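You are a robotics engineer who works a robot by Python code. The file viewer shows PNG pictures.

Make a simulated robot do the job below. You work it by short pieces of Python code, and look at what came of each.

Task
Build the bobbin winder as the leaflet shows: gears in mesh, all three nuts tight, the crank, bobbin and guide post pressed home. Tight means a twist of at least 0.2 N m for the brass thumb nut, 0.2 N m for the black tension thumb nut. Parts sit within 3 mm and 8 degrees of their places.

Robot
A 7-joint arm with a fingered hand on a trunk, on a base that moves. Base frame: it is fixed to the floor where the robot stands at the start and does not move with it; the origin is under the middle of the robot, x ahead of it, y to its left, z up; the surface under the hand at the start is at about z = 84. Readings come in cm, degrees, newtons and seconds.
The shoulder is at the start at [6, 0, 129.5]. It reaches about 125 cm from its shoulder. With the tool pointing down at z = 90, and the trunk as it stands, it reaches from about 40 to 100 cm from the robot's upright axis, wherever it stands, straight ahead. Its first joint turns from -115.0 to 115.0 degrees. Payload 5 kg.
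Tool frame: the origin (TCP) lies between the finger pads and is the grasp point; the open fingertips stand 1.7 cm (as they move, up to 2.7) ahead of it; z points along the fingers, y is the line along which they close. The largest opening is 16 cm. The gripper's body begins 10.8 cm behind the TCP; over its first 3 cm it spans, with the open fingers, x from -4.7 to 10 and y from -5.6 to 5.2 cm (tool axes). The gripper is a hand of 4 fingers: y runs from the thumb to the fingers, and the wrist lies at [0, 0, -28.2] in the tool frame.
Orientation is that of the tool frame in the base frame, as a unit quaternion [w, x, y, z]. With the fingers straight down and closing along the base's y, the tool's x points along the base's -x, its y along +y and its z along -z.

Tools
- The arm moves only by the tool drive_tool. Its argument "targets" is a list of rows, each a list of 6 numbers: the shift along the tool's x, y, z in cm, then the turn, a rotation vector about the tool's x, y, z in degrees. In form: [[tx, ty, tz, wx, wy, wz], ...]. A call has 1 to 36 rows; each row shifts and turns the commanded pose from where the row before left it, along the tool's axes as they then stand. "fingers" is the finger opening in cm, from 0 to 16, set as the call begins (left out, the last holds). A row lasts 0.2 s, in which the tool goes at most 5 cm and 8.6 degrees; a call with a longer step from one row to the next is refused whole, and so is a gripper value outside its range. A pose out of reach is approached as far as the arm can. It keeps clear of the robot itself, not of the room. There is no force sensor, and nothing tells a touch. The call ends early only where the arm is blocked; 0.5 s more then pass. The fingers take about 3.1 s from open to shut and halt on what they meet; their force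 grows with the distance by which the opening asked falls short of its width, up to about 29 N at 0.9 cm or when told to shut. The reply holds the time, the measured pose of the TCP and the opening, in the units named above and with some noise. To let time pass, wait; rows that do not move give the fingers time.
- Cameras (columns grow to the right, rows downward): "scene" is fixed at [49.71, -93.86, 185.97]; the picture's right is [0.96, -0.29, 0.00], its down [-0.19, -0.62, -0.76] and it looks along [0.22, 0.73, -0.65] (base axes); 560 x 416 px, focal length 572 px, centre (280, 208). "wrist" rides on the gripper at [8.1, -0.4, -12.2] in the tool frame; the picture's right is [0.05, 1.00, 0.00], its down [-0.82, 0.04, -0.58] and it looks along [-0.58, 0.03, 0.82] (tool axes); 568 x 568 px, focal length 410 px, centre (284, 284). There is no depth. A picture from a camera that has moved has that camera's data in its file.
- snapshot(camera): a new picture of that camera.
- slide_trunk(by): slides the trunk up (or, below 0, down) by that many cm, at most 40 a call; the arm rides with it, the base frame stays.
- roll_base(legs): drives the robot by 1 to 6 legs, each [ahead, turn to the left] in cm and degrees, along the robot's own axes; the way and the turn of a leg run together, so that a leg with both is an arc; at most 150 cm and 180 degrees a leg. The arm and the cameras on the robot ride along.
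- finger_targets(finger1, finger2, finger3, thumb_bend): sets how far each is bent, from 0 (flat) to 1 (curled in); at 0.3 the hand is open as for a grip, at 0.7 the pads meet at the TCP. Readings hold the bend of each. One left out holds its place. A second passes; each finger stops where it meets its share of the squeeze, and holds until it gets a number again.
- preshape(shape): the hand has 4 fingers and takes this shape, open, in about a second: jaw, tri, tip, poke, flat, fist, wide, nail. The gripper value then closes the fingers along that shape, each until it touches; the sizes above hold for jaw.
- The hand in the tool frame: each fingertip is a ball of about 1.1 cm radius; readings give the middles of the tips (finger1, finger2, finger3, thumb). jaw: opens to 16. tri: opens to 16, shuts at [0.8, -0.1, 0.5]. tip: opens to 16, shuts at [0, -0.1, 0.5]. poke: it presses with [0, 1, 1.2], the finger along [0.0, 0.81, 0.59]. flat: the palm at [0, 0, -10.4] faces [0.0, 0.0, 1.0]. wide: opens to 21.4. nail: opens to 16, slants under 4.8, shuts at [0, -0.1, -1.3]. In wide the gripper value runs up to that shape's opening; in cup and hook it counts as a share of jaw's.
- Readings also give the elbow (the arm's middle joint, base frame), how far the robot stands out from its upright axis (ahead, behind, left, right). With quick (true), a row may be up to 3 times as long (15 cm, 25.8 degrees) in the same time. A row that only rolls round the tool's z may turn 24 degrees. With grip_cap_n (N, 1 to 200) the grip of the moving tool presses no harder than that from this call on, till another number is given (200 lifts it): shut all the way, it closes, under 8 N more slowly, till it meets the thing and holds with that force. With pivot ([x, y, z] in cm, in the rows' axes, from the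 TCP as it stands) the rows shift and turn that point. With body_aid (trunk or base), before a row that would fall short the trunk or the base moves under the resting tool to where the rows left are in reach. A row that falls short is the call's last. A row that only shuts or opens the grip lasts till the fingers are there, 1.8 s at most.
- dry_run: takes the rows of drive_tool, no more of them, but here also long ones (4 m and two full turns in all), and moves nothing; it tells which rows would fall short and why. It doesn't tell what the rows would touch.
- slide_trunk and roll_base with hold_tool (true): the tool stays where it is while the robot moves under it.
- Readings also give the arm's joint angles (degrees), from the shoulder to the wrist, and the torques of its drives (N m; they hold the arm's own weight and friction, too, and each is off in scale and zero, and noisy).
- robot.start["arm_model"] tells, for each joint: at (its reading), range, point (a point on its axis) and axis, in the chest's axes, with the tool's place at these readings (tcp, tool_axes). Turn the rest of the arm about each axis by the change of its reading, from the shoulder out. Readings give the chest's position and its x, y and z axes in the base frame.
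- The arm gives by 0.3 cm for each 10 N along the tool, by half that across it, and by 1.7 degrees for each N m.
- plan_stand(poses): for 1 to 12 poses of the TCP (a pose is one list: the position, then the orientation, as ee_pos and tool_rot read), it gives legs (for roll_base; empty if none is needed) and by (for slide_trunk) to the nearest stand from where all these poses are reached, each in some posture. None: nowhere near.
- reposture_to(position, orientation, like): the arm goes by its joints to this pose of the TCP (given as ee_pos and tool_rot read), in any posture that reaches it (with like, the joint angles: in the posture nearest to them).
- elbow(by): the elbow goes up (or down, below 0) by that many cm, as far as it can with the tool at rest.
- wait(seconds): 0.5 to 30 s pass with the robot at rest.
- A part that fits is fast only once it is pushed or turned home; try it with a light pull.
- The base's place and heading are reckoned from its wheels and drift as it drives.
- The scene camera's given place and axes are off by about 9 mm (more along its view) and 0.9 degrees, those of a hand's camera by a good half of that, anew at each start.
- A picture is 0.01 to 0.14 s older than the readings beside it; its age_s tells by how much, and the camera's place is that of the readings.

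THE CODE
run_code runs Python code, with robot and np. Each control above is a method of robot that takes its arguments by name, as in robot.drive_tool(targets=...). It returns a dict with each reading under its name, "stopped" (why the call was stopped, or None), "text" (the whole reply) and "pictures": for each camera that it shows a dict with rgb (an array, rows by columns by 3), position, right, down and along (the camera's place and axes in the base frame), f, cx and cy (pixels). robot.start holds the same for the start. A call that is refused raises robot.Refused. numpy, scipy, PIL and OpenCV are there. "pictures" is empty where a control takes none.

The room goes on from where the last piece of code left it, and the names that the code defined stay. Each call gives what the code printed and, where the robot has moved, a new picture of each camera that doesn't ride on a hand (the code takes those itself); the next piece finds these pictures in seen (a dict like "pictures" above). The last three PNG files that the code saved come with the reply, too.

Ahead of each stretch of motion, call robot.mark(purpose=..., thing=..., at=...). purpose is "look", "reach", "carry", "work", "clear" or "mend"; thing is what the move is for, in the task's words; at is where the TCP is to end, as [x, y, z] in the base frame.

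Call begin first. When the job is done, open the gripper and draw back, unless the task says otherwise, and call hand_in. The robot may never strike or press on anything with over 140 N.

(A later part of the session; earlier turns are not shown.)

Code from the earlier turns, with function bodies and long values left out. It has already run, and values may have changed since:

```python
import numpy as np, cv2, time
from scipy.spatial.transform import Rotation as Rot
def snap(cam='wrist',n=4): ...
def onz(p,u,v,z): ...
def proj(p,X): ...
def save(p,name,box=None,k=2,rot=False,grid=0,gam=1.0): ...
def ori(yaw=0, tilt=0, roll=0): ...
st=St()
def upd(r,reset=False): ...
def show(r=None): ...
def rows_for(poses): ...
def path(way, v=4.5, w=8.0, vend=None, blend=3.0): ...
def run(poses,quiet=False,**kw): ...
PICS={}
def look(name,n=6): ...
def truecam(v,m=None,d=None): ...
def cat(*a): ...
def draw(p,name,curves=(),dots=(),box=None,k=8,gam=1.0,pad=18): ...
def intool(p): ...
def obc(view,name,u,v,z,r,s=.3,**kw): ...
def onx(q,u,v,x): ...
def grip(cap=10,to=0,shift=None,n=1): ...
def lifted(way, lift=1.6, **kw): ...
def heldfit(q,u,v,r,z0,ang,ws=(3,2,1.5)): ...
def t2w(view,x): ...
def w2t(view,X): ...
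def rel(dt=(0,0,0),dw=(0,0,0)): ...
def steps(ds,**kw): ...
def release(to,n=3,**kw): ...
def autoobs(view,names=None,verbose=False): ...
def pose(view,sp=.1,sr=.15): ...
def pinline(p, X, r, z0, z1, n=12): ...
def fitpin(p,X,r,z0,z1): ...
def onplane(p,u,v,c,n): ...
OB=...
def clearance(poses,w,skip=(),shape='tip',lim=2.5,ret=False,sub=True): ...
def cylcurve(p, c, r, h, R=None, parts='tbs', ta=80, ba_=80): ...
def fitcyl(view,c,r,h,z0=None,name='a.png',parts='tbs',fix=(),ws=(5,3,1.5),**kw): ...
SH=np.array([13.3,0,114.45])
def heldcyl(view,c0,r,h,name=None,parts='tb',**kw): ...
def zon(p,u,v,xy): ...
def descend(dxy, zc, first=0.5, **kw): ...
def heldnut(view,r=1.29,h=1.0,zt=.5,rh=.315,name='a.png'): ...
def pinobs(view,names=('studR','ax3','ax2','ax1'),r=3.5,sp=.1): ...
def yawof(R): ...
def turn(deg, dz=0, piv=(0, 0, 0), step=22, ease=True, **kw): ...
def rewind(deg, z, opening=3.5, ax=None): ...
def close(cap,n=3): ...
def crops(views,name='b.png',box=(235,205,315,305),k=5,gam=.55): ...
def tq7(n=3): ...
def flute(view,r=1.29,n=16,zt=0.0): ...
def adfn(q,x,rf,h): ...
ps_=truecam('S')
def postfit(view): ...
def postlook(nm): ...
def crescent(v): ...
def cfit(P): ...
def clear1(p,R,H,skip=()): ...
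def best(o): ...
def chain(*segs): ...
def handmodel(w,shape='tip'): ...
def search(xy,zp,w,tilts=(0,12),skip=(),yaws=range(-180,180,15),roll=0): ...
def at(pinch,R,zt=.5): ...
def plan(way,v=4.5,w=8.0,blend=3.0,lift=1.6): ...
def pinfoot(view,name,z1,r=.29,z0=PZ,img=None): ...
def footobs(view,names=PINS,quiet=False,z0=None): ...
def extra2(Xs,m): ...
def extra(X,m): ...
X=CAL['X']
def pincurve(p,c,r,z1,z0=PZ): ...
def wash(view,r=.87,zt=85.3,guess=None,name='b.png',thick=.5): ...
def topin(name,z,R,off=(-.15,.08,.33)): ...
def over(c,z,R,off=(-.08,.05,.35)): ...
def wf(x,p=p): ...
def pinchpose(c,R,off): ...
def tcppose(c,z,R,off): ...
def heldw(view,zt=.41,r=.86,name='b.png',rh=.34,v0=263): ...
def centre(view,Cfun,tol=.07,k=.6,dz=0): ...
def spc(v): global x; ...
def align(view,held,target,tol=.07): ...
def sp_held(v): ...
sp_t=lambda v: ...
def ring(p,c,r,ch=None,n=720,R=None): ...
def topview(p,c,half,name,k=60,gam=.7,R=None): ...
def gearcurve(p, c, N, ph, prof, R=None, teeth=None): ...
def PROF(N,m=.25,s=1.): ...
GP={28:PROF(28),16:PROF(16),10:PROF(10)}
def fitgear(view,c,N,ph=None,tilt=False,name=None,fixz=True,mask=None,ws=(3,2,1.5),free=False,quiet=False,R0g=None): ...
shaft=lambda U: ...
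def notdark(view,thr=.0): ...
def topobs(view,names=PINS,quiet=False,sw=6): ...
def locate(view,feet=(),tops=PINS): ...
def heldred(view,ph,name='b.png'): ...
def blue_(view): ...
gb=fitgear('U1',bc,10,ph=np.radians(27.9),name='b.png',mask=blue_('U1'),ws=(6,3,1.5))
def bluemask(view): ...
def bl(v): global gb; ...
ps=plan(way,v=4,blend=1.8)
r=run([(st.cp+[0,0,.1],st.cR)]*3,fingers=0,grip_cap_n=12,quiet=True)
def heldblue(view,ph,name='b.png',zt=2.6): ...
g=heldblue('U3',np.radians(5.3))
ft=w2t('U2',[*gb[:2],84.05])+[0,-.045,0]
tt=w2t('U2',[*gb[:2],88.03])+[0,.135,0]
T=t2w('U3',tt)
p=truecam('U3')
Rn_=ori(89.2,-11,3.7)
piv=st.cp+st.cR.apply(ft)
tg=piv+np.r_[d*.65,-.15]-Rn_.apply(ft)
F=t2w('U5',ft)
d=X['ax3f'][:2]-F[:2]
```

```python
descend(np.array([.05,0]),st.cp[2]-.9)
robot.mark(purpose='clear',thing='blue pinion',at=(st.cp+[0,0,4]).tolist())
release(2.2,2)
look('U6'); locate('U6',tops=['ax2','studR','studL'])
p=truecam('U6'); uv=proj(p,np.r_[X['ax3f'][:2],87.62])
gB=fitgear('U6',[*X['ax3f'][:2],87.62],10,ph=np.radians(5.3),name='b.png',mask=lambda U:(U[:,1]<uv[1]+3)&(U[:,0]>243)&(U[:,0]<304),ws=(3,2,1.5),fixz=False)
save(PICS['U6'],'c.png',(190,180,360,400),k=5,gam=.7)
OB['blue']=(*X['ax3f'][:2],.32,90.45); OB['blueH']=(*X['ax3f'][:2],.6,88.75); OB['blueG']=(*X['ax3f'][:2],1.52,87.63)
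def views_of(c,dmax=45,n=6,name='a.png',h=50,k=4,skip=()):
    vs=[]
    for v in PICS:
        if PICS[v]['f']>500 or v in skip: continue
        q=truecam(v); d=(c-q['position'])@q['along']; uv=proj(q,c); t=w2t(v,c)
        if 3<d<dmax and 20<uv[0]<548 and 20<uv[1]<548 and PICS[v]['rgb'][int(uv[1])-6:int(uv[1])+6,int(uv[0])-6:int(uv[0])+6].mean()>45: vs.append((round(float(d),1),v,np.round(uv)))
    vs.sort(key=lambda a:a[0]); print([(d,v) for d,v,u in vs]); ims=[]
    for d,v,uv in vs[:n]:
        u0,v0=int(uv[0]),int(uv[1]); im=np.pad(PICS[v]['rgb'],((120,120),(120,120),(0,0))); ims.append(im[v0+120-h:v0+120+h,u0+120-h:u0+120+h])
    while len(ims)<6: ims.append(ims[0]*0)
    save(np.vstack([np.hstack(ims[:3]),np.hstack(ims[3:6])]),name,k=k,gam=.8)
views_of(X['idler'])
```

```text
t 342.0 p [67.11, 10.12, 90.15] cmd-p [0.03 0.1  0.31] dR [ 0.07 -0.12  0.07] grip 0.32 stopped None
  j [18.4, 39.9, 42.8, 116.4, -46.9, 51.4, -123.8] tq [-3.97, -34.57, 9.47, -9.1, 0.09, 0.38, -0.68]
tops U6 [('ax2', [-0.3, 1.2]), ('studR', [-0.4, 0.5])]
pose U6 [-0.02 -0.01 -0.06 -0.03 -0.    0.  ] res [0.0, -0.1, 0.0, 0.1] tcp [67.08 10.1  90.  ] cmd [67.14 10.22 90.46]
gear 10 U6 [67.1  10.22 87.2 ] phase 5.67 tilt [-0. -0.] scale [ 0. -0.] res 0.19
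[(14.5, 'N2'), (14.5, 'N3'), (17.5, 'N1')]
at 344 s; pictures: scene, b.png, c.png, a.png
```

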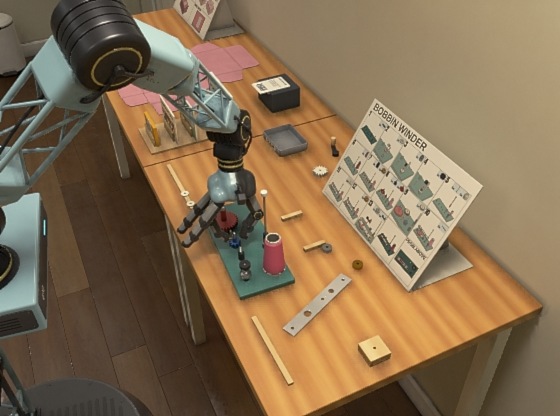

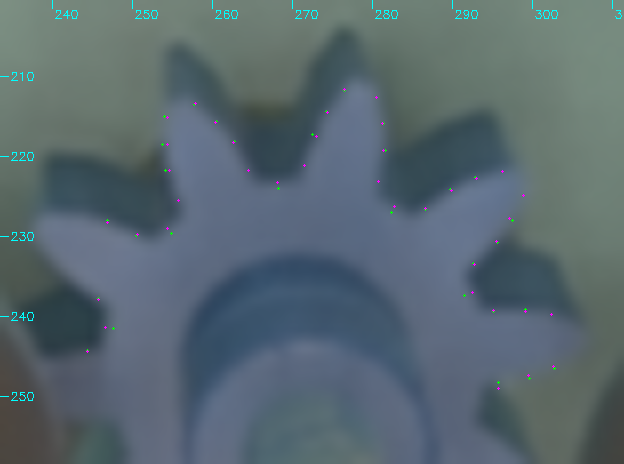

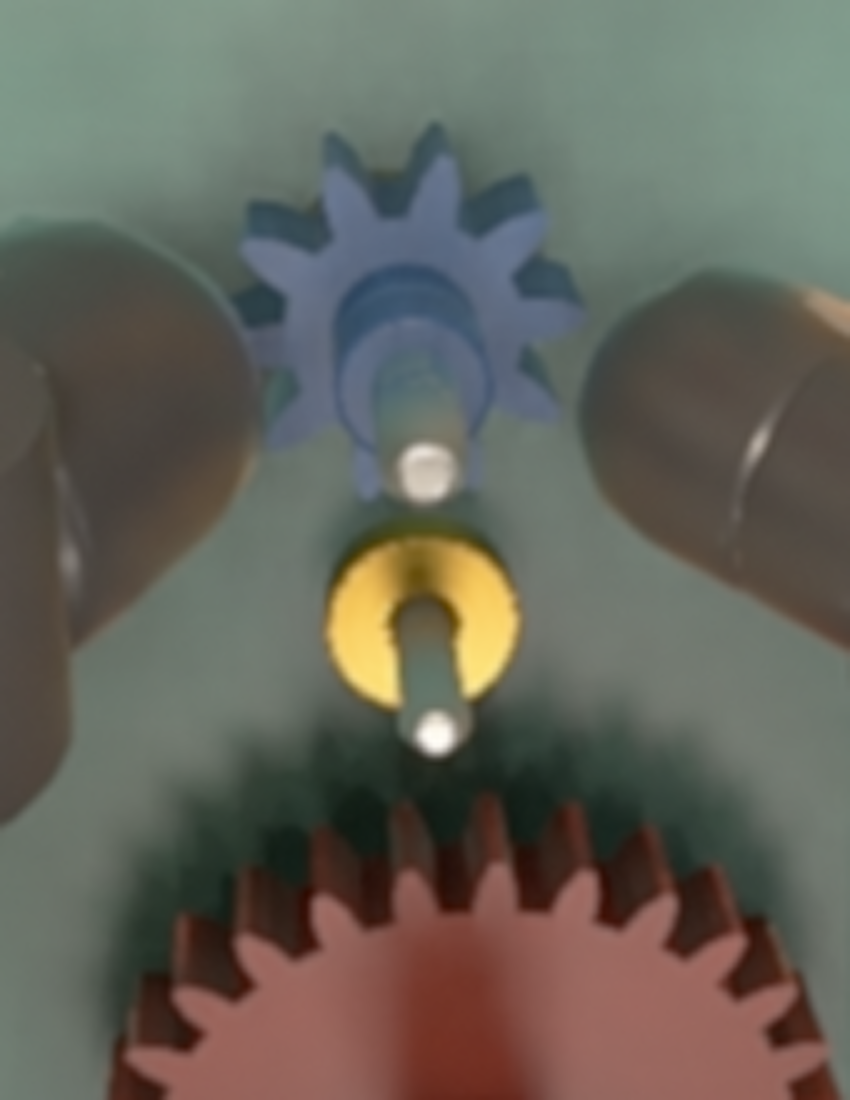

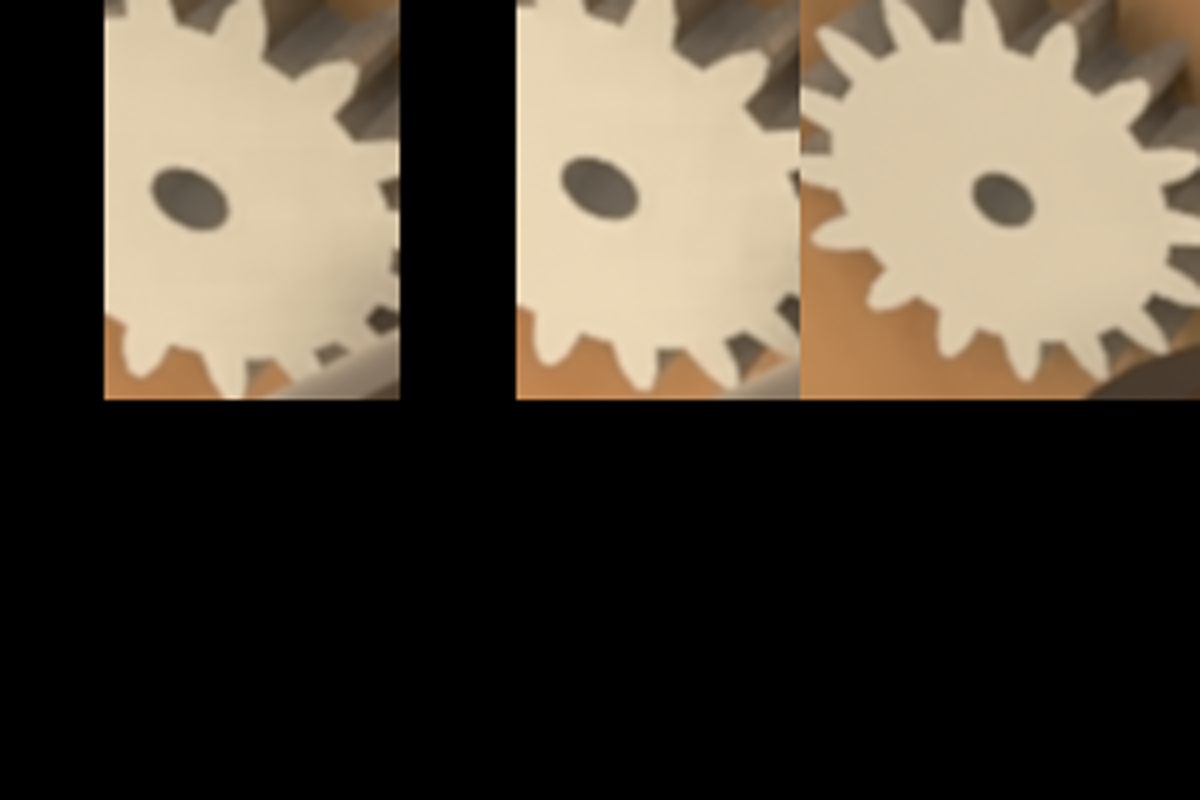

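```python
GP[16]=np.array([(1.69,.19),(1.87,.185),(2.0,.155),(2.125,.11),(2.24,.045)])
gi=fitgear('N1',[*X['idler'][:2],85.25],16,name='a.png',free=True,mask=lambda U:U[:,1]<U[:,1].max()-8)
ph=np.degrees(gi[3])%22.5; yaws=[(ph+11.25-90)%22.5+22.5*k for k in range(-6,7)]; print(np.round(yaws,1))
OB['idler']=(*gi[:2],2.27,85.25)
print('pick'); search(gi,85.33,5.6,tilts=(0,-8,8),skip=['idler'],yaws=np.round(yaws,1))
print('place'); search(X['ax2'],87.7,5.2,tilts=(0,-8,8),skip=['ax2','w2'],yaws=[84.05+22.5*k for k in (-8,-7,-6,-1,0,1,2)])
for y in (61.5,84,106.5):
    for t in (0,-8):
        for ro in (0,-4):
            R=ori(y,t,ro); w=at([*gi[:2],85.35],R)+R.apply([0,0,-28.2]); print(y,t,ro,round(np.linalg.norm(w-SH),1),end=' | ')
print(PICS['N1']['cp'],yawof(PICS['N1']['cR']),np.linalg.norm(PICS['N2']['cp']+PICS['N2']['cR'].apply([0,0,-28.2])-SH))
```

```text
gear 16 N1 [98.79 34.53 85.25] phase 10.31 tilt [ 0. -0.] scale [0.01 0.01] res 0.08
[-113.4  -90.9  -68.4  -45.9  -23.4   -0.9   21.6   44.1   66.6   89.1
  111.6  134.1  156.6]
pick
 tilt 0 -113.4:1.7 -90.9:2.6 -68.4:-1.1(hub) -45.9:0.2(handl) -23.4:-1.2(hub) -0.9:-0.6(tray) 21.6:-0.6(tray) 44.1:-0.4(tray) 66.6:2.3 89.1:2.0 111.6:-0.9(leafl) 134.1:-0.5(leafl) 156.6:-1.7(leafl)
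 tilt -8 -113.4:0.6(leafl) -90.9:0.9(leafl) -68.4:-1.0(hub) -45.9:0.2(handl) -23.4:-1.3(hub) -0.9:-0.2(tray) 21.6:-1.0(tray) 44.1:-0.8(tray) 66.6:2.1 89.1:2.6 111.6:0.8(leafl) 134.1:0.8(leafl) 156.6:-1.5(leafl)
 tilt 8 -113.4:2.9 -90.9:2.4 -68.4:-1.2(hub) -45.9:0.3(handl) -23.4:-1.0(hub) -0.9:-1.0(tray) 21.6:-0.3(tray) 44.1:-0.0(tray) 66.6:1.3(leafl) 89.1:0.9(leafl) 111.6:-2.0(leafl) 134.1:-0.1(leafl) 156.6:-1.8(leafl)
place
 tilt 0 -95.95:-0.1(socke) -73.45:1.2(redG) -50.95:-0.1(redG) 61.55:-0.1(redG) 84.05:1.2(redG) 106.55:1.1(redG) 129.05:-0.4(knob)
 tilt -8 -95.95:-0.5(post) -73.45:0.5(knob) -50.95:-0.2(redG) 61.55:-0.1(redG) 84.05:1.2(redG) 106.55:1.1(redG) 129.05:-0.3(redG)
 tilt 8 -95.95:0.1(socke) -73.45:1.2(redG) -50.95:-0.1(redG) 61.55:-0.1(redG) 84.05:1.2(redG) 106.55:0.5(knob) 129.05:-0.3(redG)
61.5 0 0 92.2 | 61.5 0 -4 90.9 | 61.5 -8 0 95.3 | 61.5 -8 -4 94.1 | 84 0 0 92.2 | 84 0 -4 90.4 | 84 -8 0 94.1 | 84 -8 -4 92.4 | 106.5 0 0 92.2 | 106.5 0 -4 90.2 | 106.5 -8 0 92.7 | 106.5 -8 -4 90.7 | [89.87 35.52 89.5 ] 85.0 84.31399471812152
at 344 s; pictures: a.png
```

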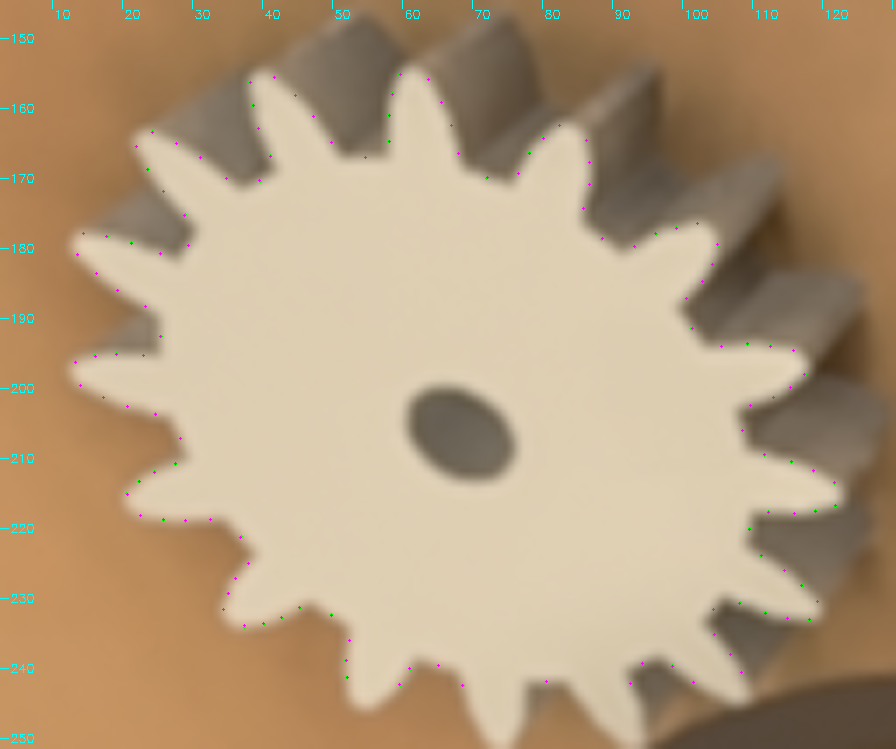

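```python
GP[16]=GP[16]*[1.006,1.01]
Ri=ori(89.06,0,0); ic=gi[:3].copy()
p0=st.cp.copy()
way=[(p0+[0,0,4.0],None),(np.array([70,19,96.5]),ori(89.1,-7,2)),(np.array([92,33,94.]),Ri),(over(ic,90.0,Ri)-[1.2,.3,0],Ri)]
ps=plan(way,v=4.2,lift=0,blend=2); st_cp,st_cR=st.cp,st.cR
st.cp,st.cR=ps[-1]; ps=ps[:-1]+path([(over(ic,87.8,Ri),Ri)],1.0,8); st.cp,st.cR=st_cp,st_cR
clearance(ps[:3],2.4,lim=2.5); clearance(ps[1:],6.2,lim=2.5); print(np.round([p for p,R in ps],1)); print(robot.dry_run(targets=rows_for(ps))['text'])
```

```text
clear 3 [('knob', 1.17, 'body', 0), ('blue', 1.29, 'ttip', 0), ('post', 1.62, 'thumb', 0), ('blueH', 2.34, 'ttip', 0)]
clear 15 [('idler', 2.31, 'ttip', 14)]
[[67.1 10.2 92.4]
 [67.9 12.4 95. ]
 [69.  16.  95.8]
 [70.8 19.3 96.4]
 [73.9 21.5 96.1]
 [77.2 23.6 95.7]
 [80.4 25.6 95.3]
 [83.7 27.7 94.9]
 [86.9 29.8 94.6]
 [90.2 31.8 94.2]
 [93.5 33.3 93.1]
 [96.1 34.  91.6]
 [97.6 34.3 90.4]
 [98.1 34.4 89.6]
 [98.4 34.5 89. ]
 [98.6 34.6 88.6]]
every row is in reach
fingertips at the last pose, as now bent (base frame): [[86.6, 31.6, 89.4], [96.6, 34.4, 87.7], [86.3, 37.6, 89.7], [101.1, 34.4, 87.9]]
at 344 s; pictures: scene
```

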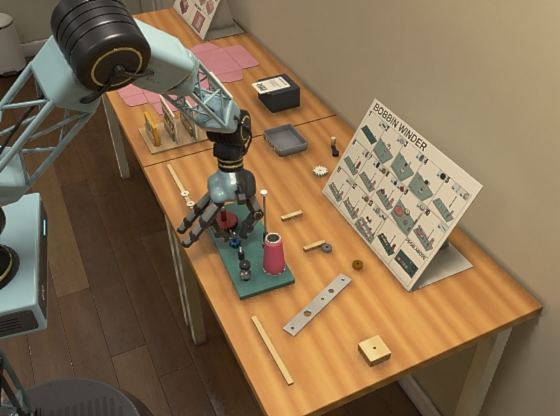

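```python
clearance(ps[:2],4.5,lim=2)
robot.mark(purpose='reach',thing='white idler gear',at=[98.8,34.5,85.85])
run(ps,fingers=6.2)
look('I1'); gi=fitgear('I1',ic,16,ph=np.radians(10.3),name='b.png',ws=(7,4,2,1.5)); print(t2w('I1',[0,-.12,.5])); save(PICS['I1'],'a.png',k=2,gam=.8)
```

```text
clear 2 [('knob', 1.17, 'body', 0), ('post', 1.43, 'thumb', 0)]
t 347.3 p [98.62, 34.5, 88.3] cmd-p [-0.01  0.08  0.35] dR [ 0.16 -0.    0.03] grip 6.14 stopped None
  j [-7.6, 72.5, 42.7, 44.9, -42.4, 73.7, -141.5] tq [-3.54, -57.52, 9.45, -12.26, -0.05, -0.22, -0.49]
gear 16 I1 [98.77 34.52 85.25] phase 10.37 tilt [ 0. -0.] scale [0. 0.] res 0.08
[98.62 34.49 87.85]
at 347 s; pictures: scene, b.png, a.png
```

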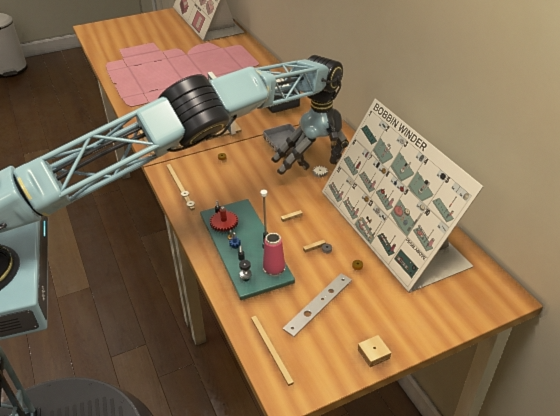

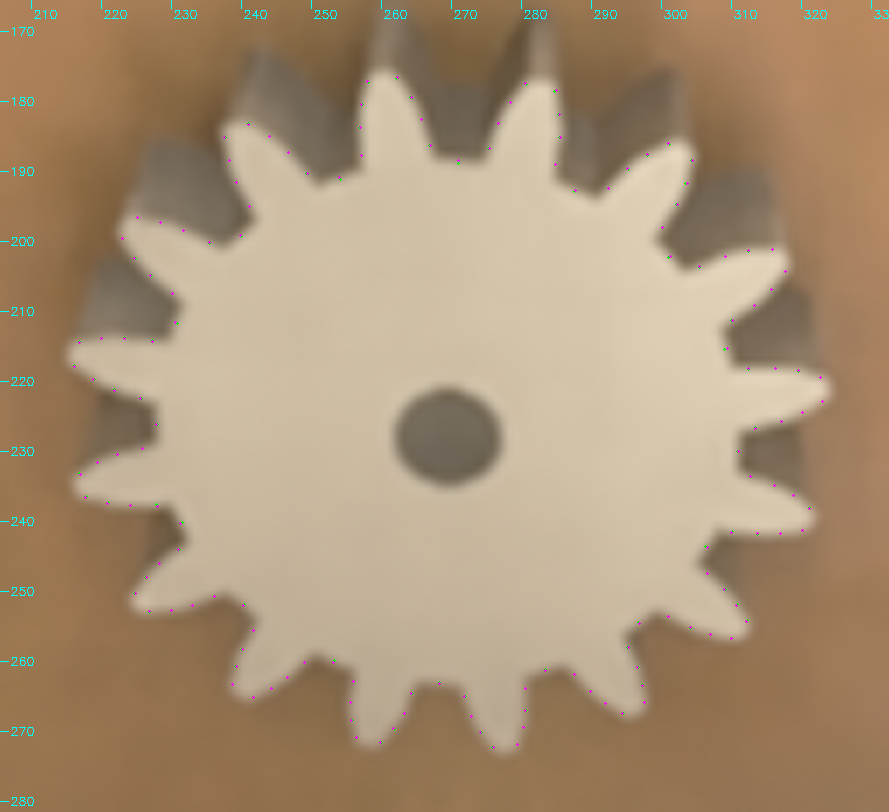

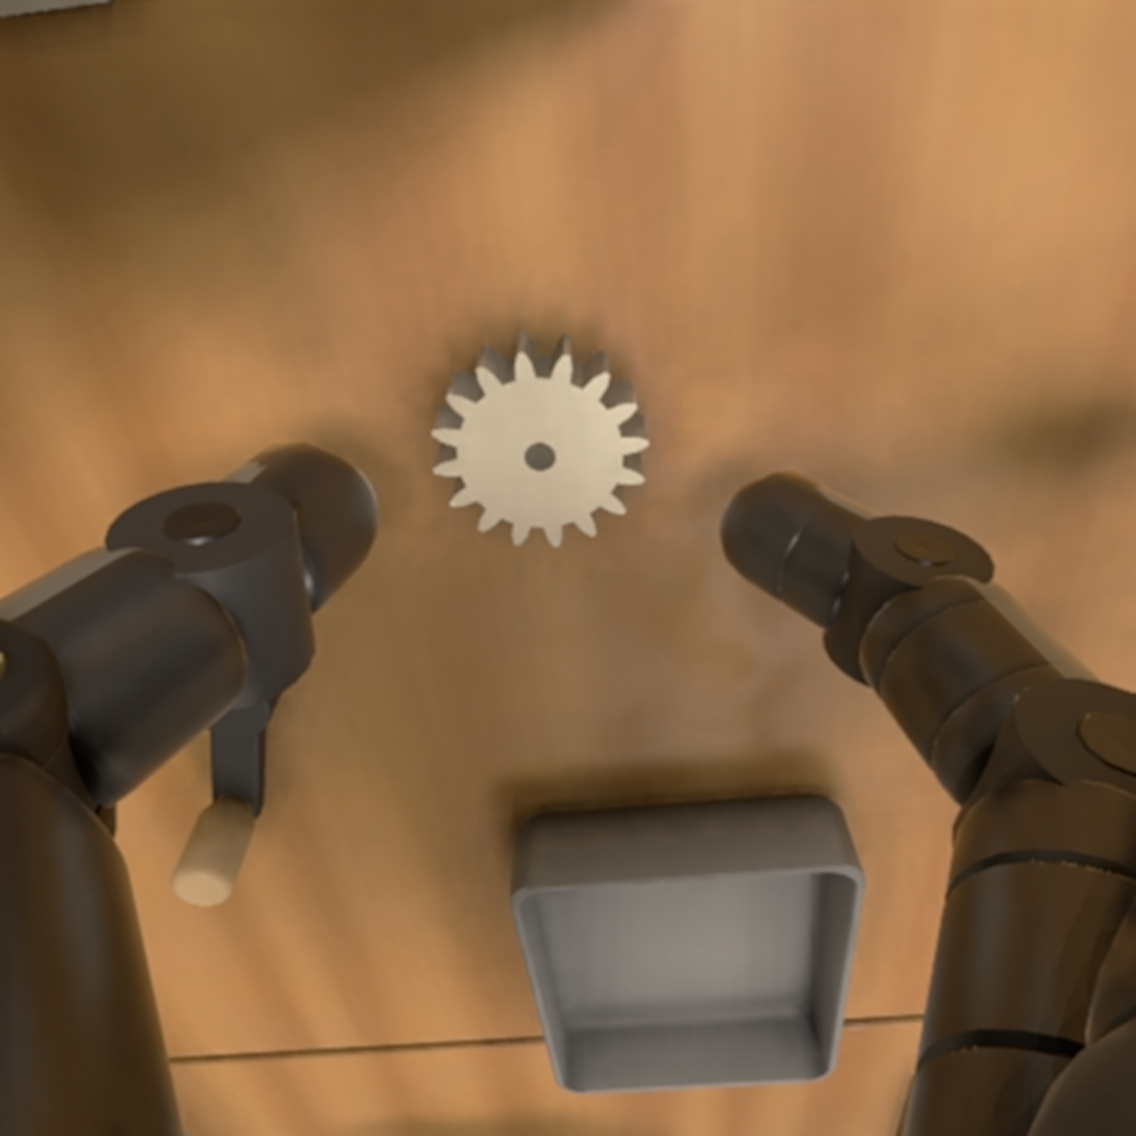

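```python
pc=t2w('I1',[0,-.12,.5]); d=gi[:2]-pc[:2]
descend(d*.6,86.2)
def idl(v,z=85.25,fixz=True,tilt=False,lim=50):
    global gi
    gi=fitgear(v,[*gi[:2],z],16,ph=gi[3],name='b.png',ws=(6,3,1.5),fixz=fixz,tilt=tilt,mask=lambda U:np.abs(U[:,0]-273)<lim); return gi[:3].copy()
d,dt=centre('I2',lambda v:idl(v,lim=70)); print(t2w('I2',[0,-.12,.5]))
idl('I2',fixz=False,lim=70); print(w2t('I2',gi[:3]))
```

```text
t 348.6 p [98.76, 34.38, 85.91] cmd-p [-0.06  0.21  0.29] dR [ 0.16 -0.    0.03] grip 6.14 stopped None
  j [-7.8, 74.0, 42.1, 44.6, -42.7, 72.3, -141.6] tq [-3.87, -57.09, 10.83, -12.77, 0.08, -0.07, -0.56]
gear 16 I2 [98.84 34.64 85.25] phase 10.23 tilt [0. 0.] scale [ 0. -0.] res 0.07
off centre (tool) [-0.12 -0.01  0.  ]
[98.83 34.53 85.42]
gear 16 I2 [98.84 34.63 85.27] phase 10.23 tilt [-0.  0.] scale [ 0. -0.] res 0.07
[-0.11 -0.13  0.65]
at 349 s; pictures: scene, b.png
```

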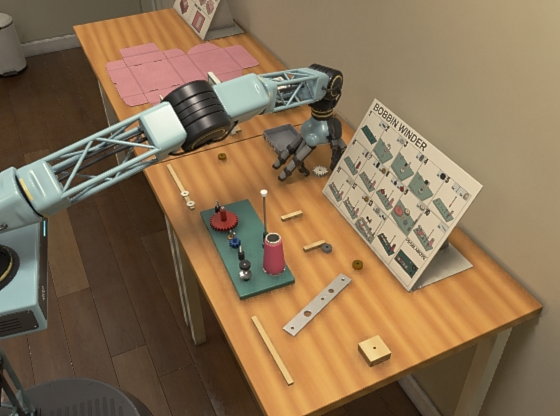

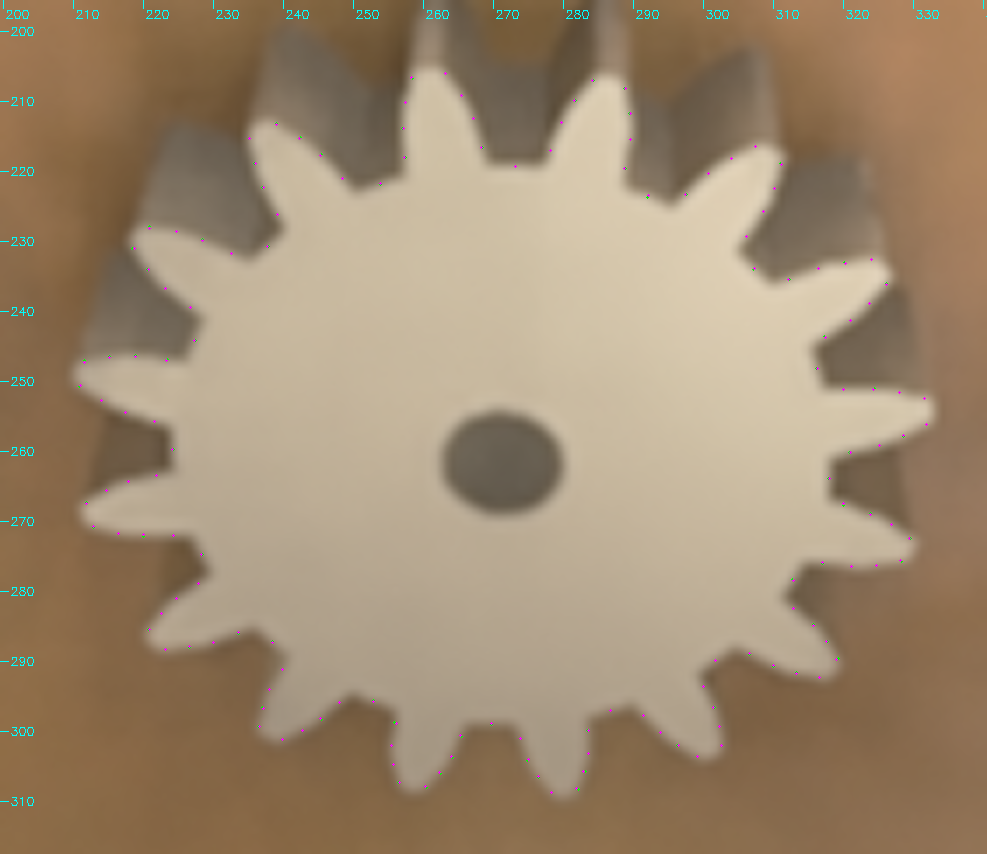

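```python
steps([[0,.07,-.13]])
r=close(10,3); show(); print(r['fingertips'])
look('I3',3); idl('I3',fixz=False,tilt=True); print(w2t('I3',gi[:3]))
robot.mark(purpose='carry',thing='white idler gear',at=[66.84,13.39,88.2])
steps([[0,0,.3],[0,0,.5]])
look('I4',3); idl('I4',z=86.0,fixz=False,tilt=True); print(w2t('I4',gi[:3]))
```

```text
t 349.2 p [98.81, 34.58, 85.83] cmd-p [-0.11  0.08  0.24] dR [ 0.16 -0.    0.03] grip 6.17 stopped None
  j [-7.5, 74.8, 43.9, 44.0, -44.5, 72.9, -141.2] tq [-3.87, -55.39, 10.84, -11.99, 0.05, -0.03, -0.52]
t 350.9 p [98.77, 34.62, 85.8] cmd-p [-0.07  0.04  0.27] dR [ 0.16 -0.    0.03] grip 3.94 stopped None
  j [-7.5, 74.7, 43.9, 44.2, -44.6, 72.8, -141.1] tq [-3.08, -55.74, 9.98, -10.51, 0.0, -0.14, -0.49]
[[3.04, 11.91, -1.0], [0.01, 3.02, 0.6], [-2.98, 11.93, -1.0], [-0.05, -2.98, 0.4]]
gear 16 I3 [98.61 34.61 85.12] phase 10.43 tilt [-0.17  0.22] scale [-0.  0.] res 0.1
[-0.01  0.05  0.63]
t 351.8 p [98.8, 34.42, 86.46] cmd-p [-0.1   0.24  0.41] dR [ 0.16 -0.    0.03] grip 3.74 stopped None
  j [-7.5, 74.3, 44.0, 44.2, -44.3, 73.2, -141.2] tq [-4.76, -56.15, 10.86, -12.09, 0.02, -0.02, -0.54]
gear 16 I4 [98.72 34.54 85.8 ] phase 10.34 tilt [-0.54  0.51] scale [ 0. -0.] res 0.09
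[0.02 0.05 0.67]
at 352 s; pictures: scene, b.png
```

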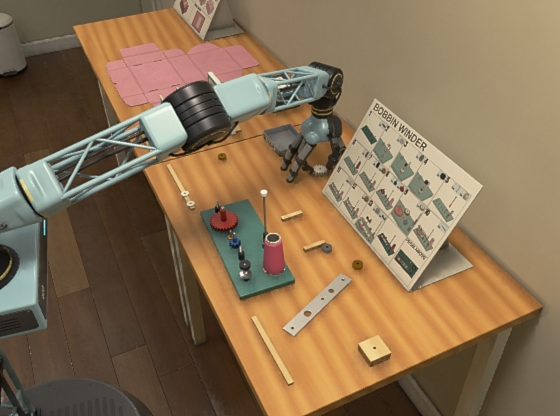

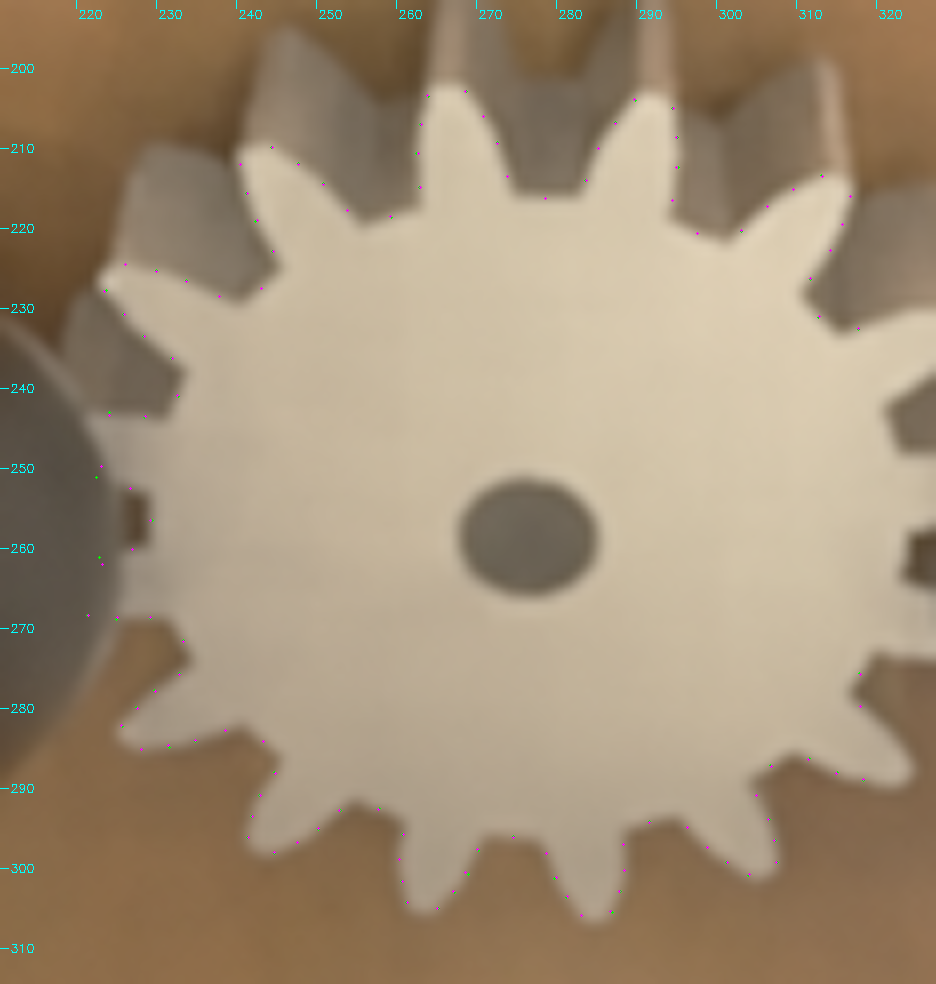

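```python
del OB['idler']; it=w2t('I4',gi[:3]); Ra=ori(89.06+(5.3-10.34),0,0)
def cmdfor(c,z,R,t,off): return np.r_[c[:2],z]-R.apply(t)+np.array(off)
e_=cmdfor(X['ax2f'],90.05,Ra,it,(-.1,.06,.36))
way=[(st.cp+[-2.5,-.7,3.0],None),(np.array([88,30,94.5]),None),(np.array([72.5,20.5,96.5]),Ra),(e_+[0,.1,4.0],Ra),(e_+[0,0,1.5],Ra),(e_,Ra)]
ps=plan(way,v=3.8,lift=0,blend=1.4); clearance(ps,4.0,lim=2.5); print(np.round([p for p,R in ps],1))
assert clearance(ps,4.0,lim=2.5,ret=True)[0][0][0]>.8
```

```text
clear 14 [('knob', 2.26, 'body', 13), ('redG', 2.42, 'ftip', 13), ('red', 2.43, 'ftip', 10), ('table', 2.46, 'ttip', 0), ('ax2', 2.49, 'ftip', 13)]
[[97.6 34.3 88.2]
 [95.1 33.4 90.5]
 [92.2 32.  92.1]
 [89.4 30.7 93.7]
 [86.4 29.  94.7]
 [83.4 27.2 95.1]
 [80.4 25.4 95.5]
 [77.4 23.5 95.9]
 [74.4 21.7 96.3]
 [71.7 19.5 96.3]
 [69.4 16.8 95.7]
 [67.2 14.1 95.1]
 [66.8 13.5 92.5]
 [66.8 13.5 91.1]]
at 352 s; pictures: none, as the robot has not moved
```

```python
run([(st.cp+[-.3,-.1,.5],st.cR)]+ps)
def heldidl(v,name='b.png'):
    global gi
    c=t2w(v,it); gi=fitgear(v,c,16,ph=np.radians(5.3),name=name,ws=(4,2,1.5),fixz=False,tilt=True,mask=lambda U:np.abs(U[:,0]-277)<46)
    R=Rot.from_rotvec([gi[4],gi[5],0]); F=gi[:3]-R.apply([0,0,1.2]); print('tool',w2t(v,gi[:3]),'foot',F,'needed',X['ax2f'][:2]-F[:2]); return F
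look('I5'); locate('I5',tops=['studR','studL']); F=heldidl('I5'); save(PICS['I5'],'a.png',k=2,gam=.8)
```

```text
t 355.3 p [66.78, 13.24, 90.74] cmd-p [0.01 0.22 0.34] dR [0.   0.   0.18] grip 0.0 stopped None
  j [23.8, 37.9, 46.9, 120.5, -43.9, 40.4, -121.4] tq [-3.93, -33.73, 10.45, -9.65, 0.03, -0.02, -0.57]
tops I5 []
gear 16 I5 [66.63 13.02 90.35] phase 9.12 tilt [1.32 4.07] scale [0. 0.] res 0.66
tool [0.17 0.01 0.4 ] foot [66.54 13.05 89.15] needed [0.3  0.35]
at 355 s; pictures: scene, b.png, a.png
```

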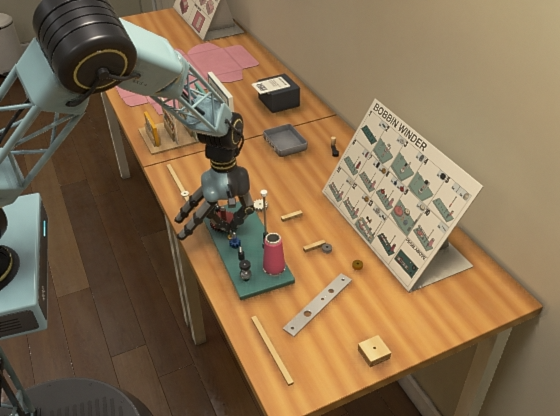

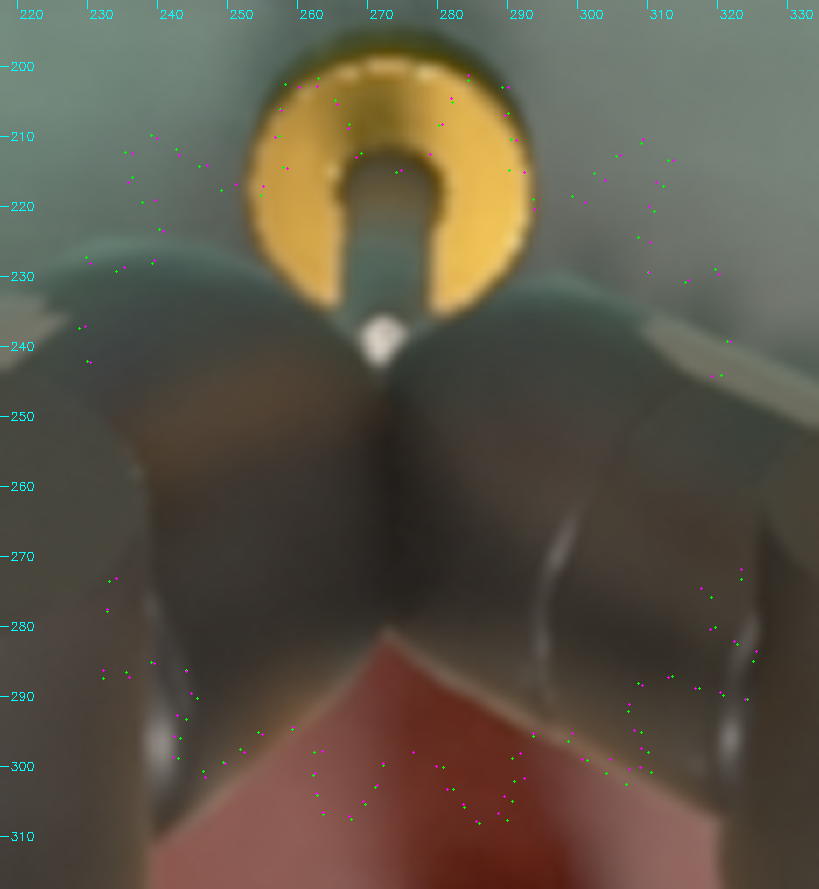

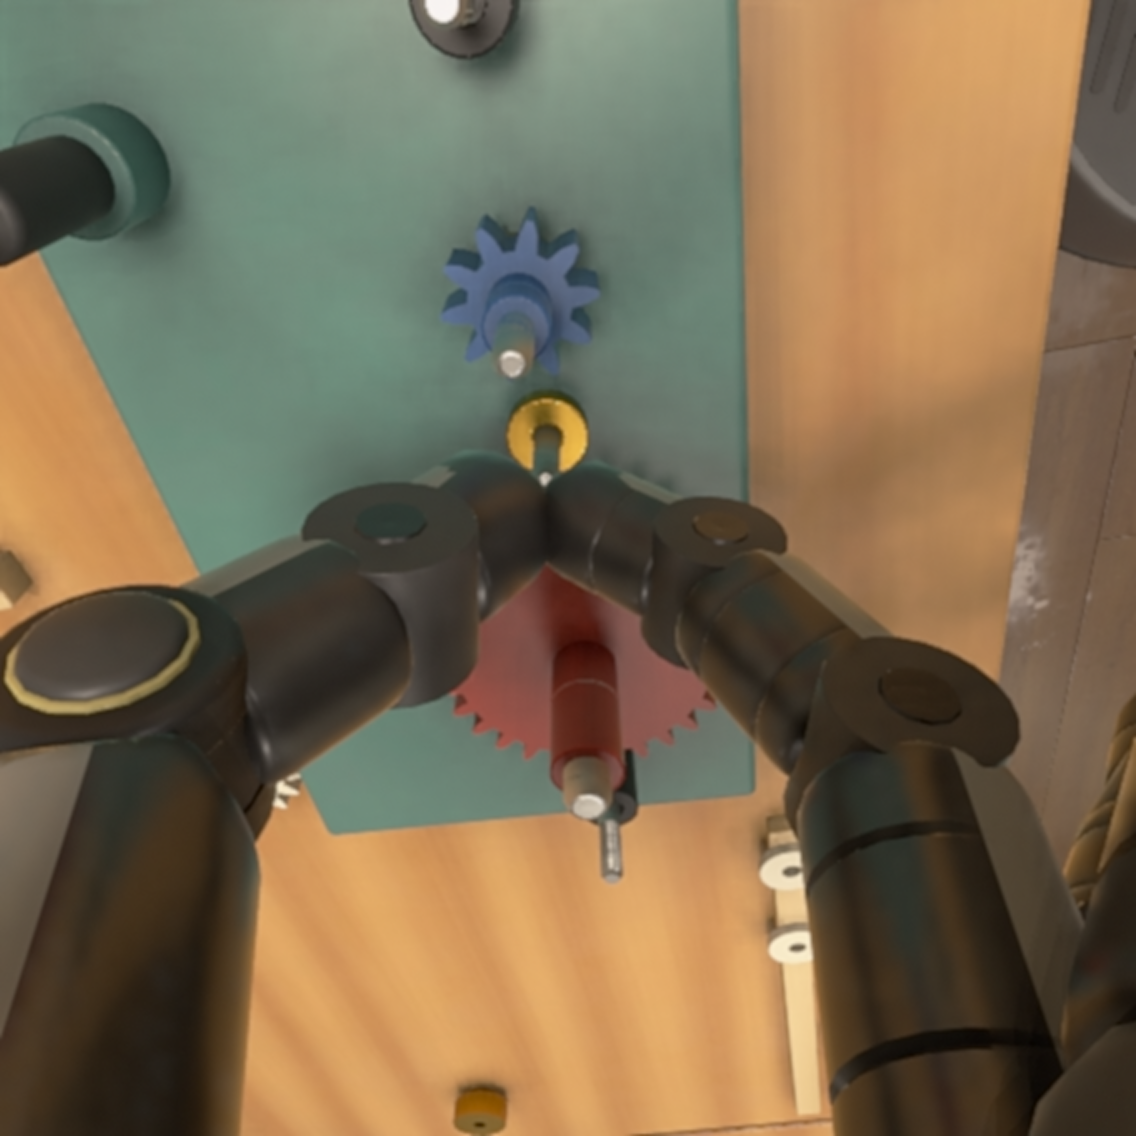

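```python
S3=snap('scene',10); save(S3,'a.png',(225,175,305,245),k=12,gam=.9,grid=10)
print(onz(ps_,260,205,85.25), onz(truecam('I5'),143,395,85.25))
save(PICS['I5'],'b.png',(110,360,190,430),k=10,gam=.8,grid=10)
gB=fitgear('I5',[*X['ax3f'][:2],87.62],10,name='c.png',mask=lambda U:U[:,1]<165,ws=(4,2,1.5))
nd=notdark('I5'); gR=fitgear('I5',[*X['ax1f'][:2],87.62],28,ph=np.radians(11.1),mask=nd)
```

```text
[77.6  24.38 85.25] [76.09 26.01 85.25]
gear 10 I5 [67.07 10.08 87.62] phase 6.1 tilt [-0.  0.] scale [-0. -0.] res 0.36
gear 28 I5 [66.25 18.97 87.62] phase 11.02 tilt [ 0. -0.] scale [0. 0.] res 0.25
at 355 s; pictures: a.png, b.png, c.png
```

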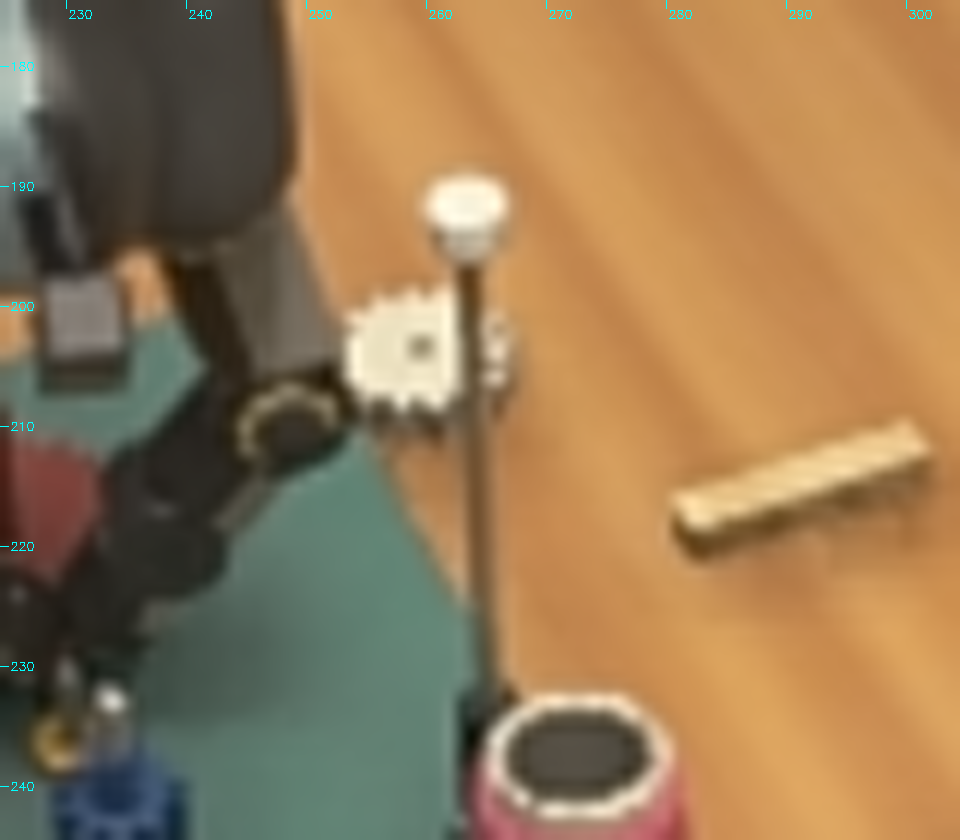

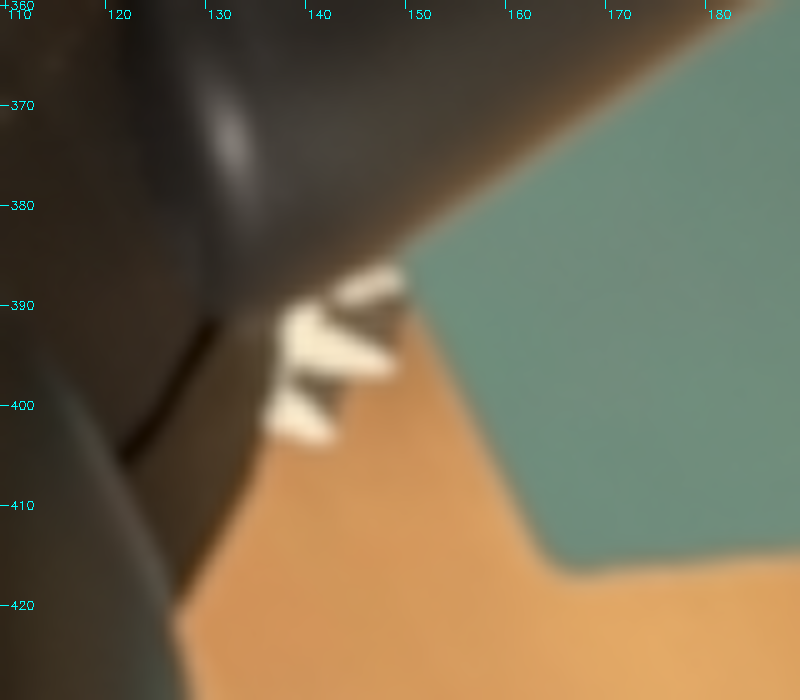

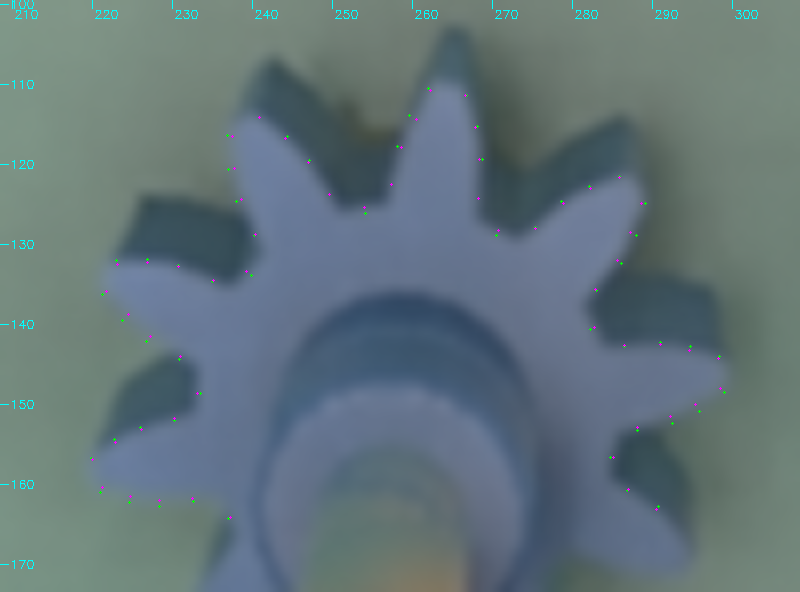

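```python
ic=np.array([77.5,24.8,85.25]); OB['idler']=(77.5,24.8,2.3,85.25)
Ri=ori(10,0,0); p0=st.cp.copy()
way=[(p0+[0,0,3.6],None),(np.array([71,20,95.5]),ori(65,0,0)),(np.array([77.4,24.8,93.]),ori(22,0,0)),(np.array([77.4,24.8,90.5]),Ri)]
ps=plan(way,v=3.5,w=8.4,lift=0,blend=1.3); clearance(ps[:2],1,lim=2.5); clearance(ps[2:],7,lim=2.5); clearance(ps[-1:],16,lim=3); print(len(ps))
assert clearance(ps[2:],7,lim=2.5,ret=True)[:1]==[] or clearance(ps[2:],7,lim=2.5,ret=True)[0][0][0]>.8
robot.mark(purpose='mend',thing='white idler gear',at=[77.5,24.8,84.75])
run(ps,fingers=9)
upd(robot.preshape(shape='nail'))
look('I6'); gi=fitgear('I6',ic,16,name='b.png',ws=(9,5,2,1.5)); save(PICS['I6'],'a.png',k=2,gam=.8)
```

```text
clear 2 [('blue', 2.4, 'ttip', 0)]
clear 10 [('red', 1.74, 'ftip', 1)]
clear 1 []
12
t 358.2 p [77.46, 24.67, 90.22] cmd-p [-0.06  0.13  0.28] dR [ 0.13 -0.22 -0.1 ] grip 8.96 stopped None
  j [-0.6, 43.1, 28.5, 99.0, -27.3, 45.1, -57.9] tq [-3.64, -42.63, 7.34, -11.56, 0.05, -0.07, -0.51]
gear 16 I6 [77.69 24.82 85.25] phase 9.58 tilt [-0. -0.] scale [0. 0.] res 0.96
at 359 s; pictures: scene, b.png, a.png
```

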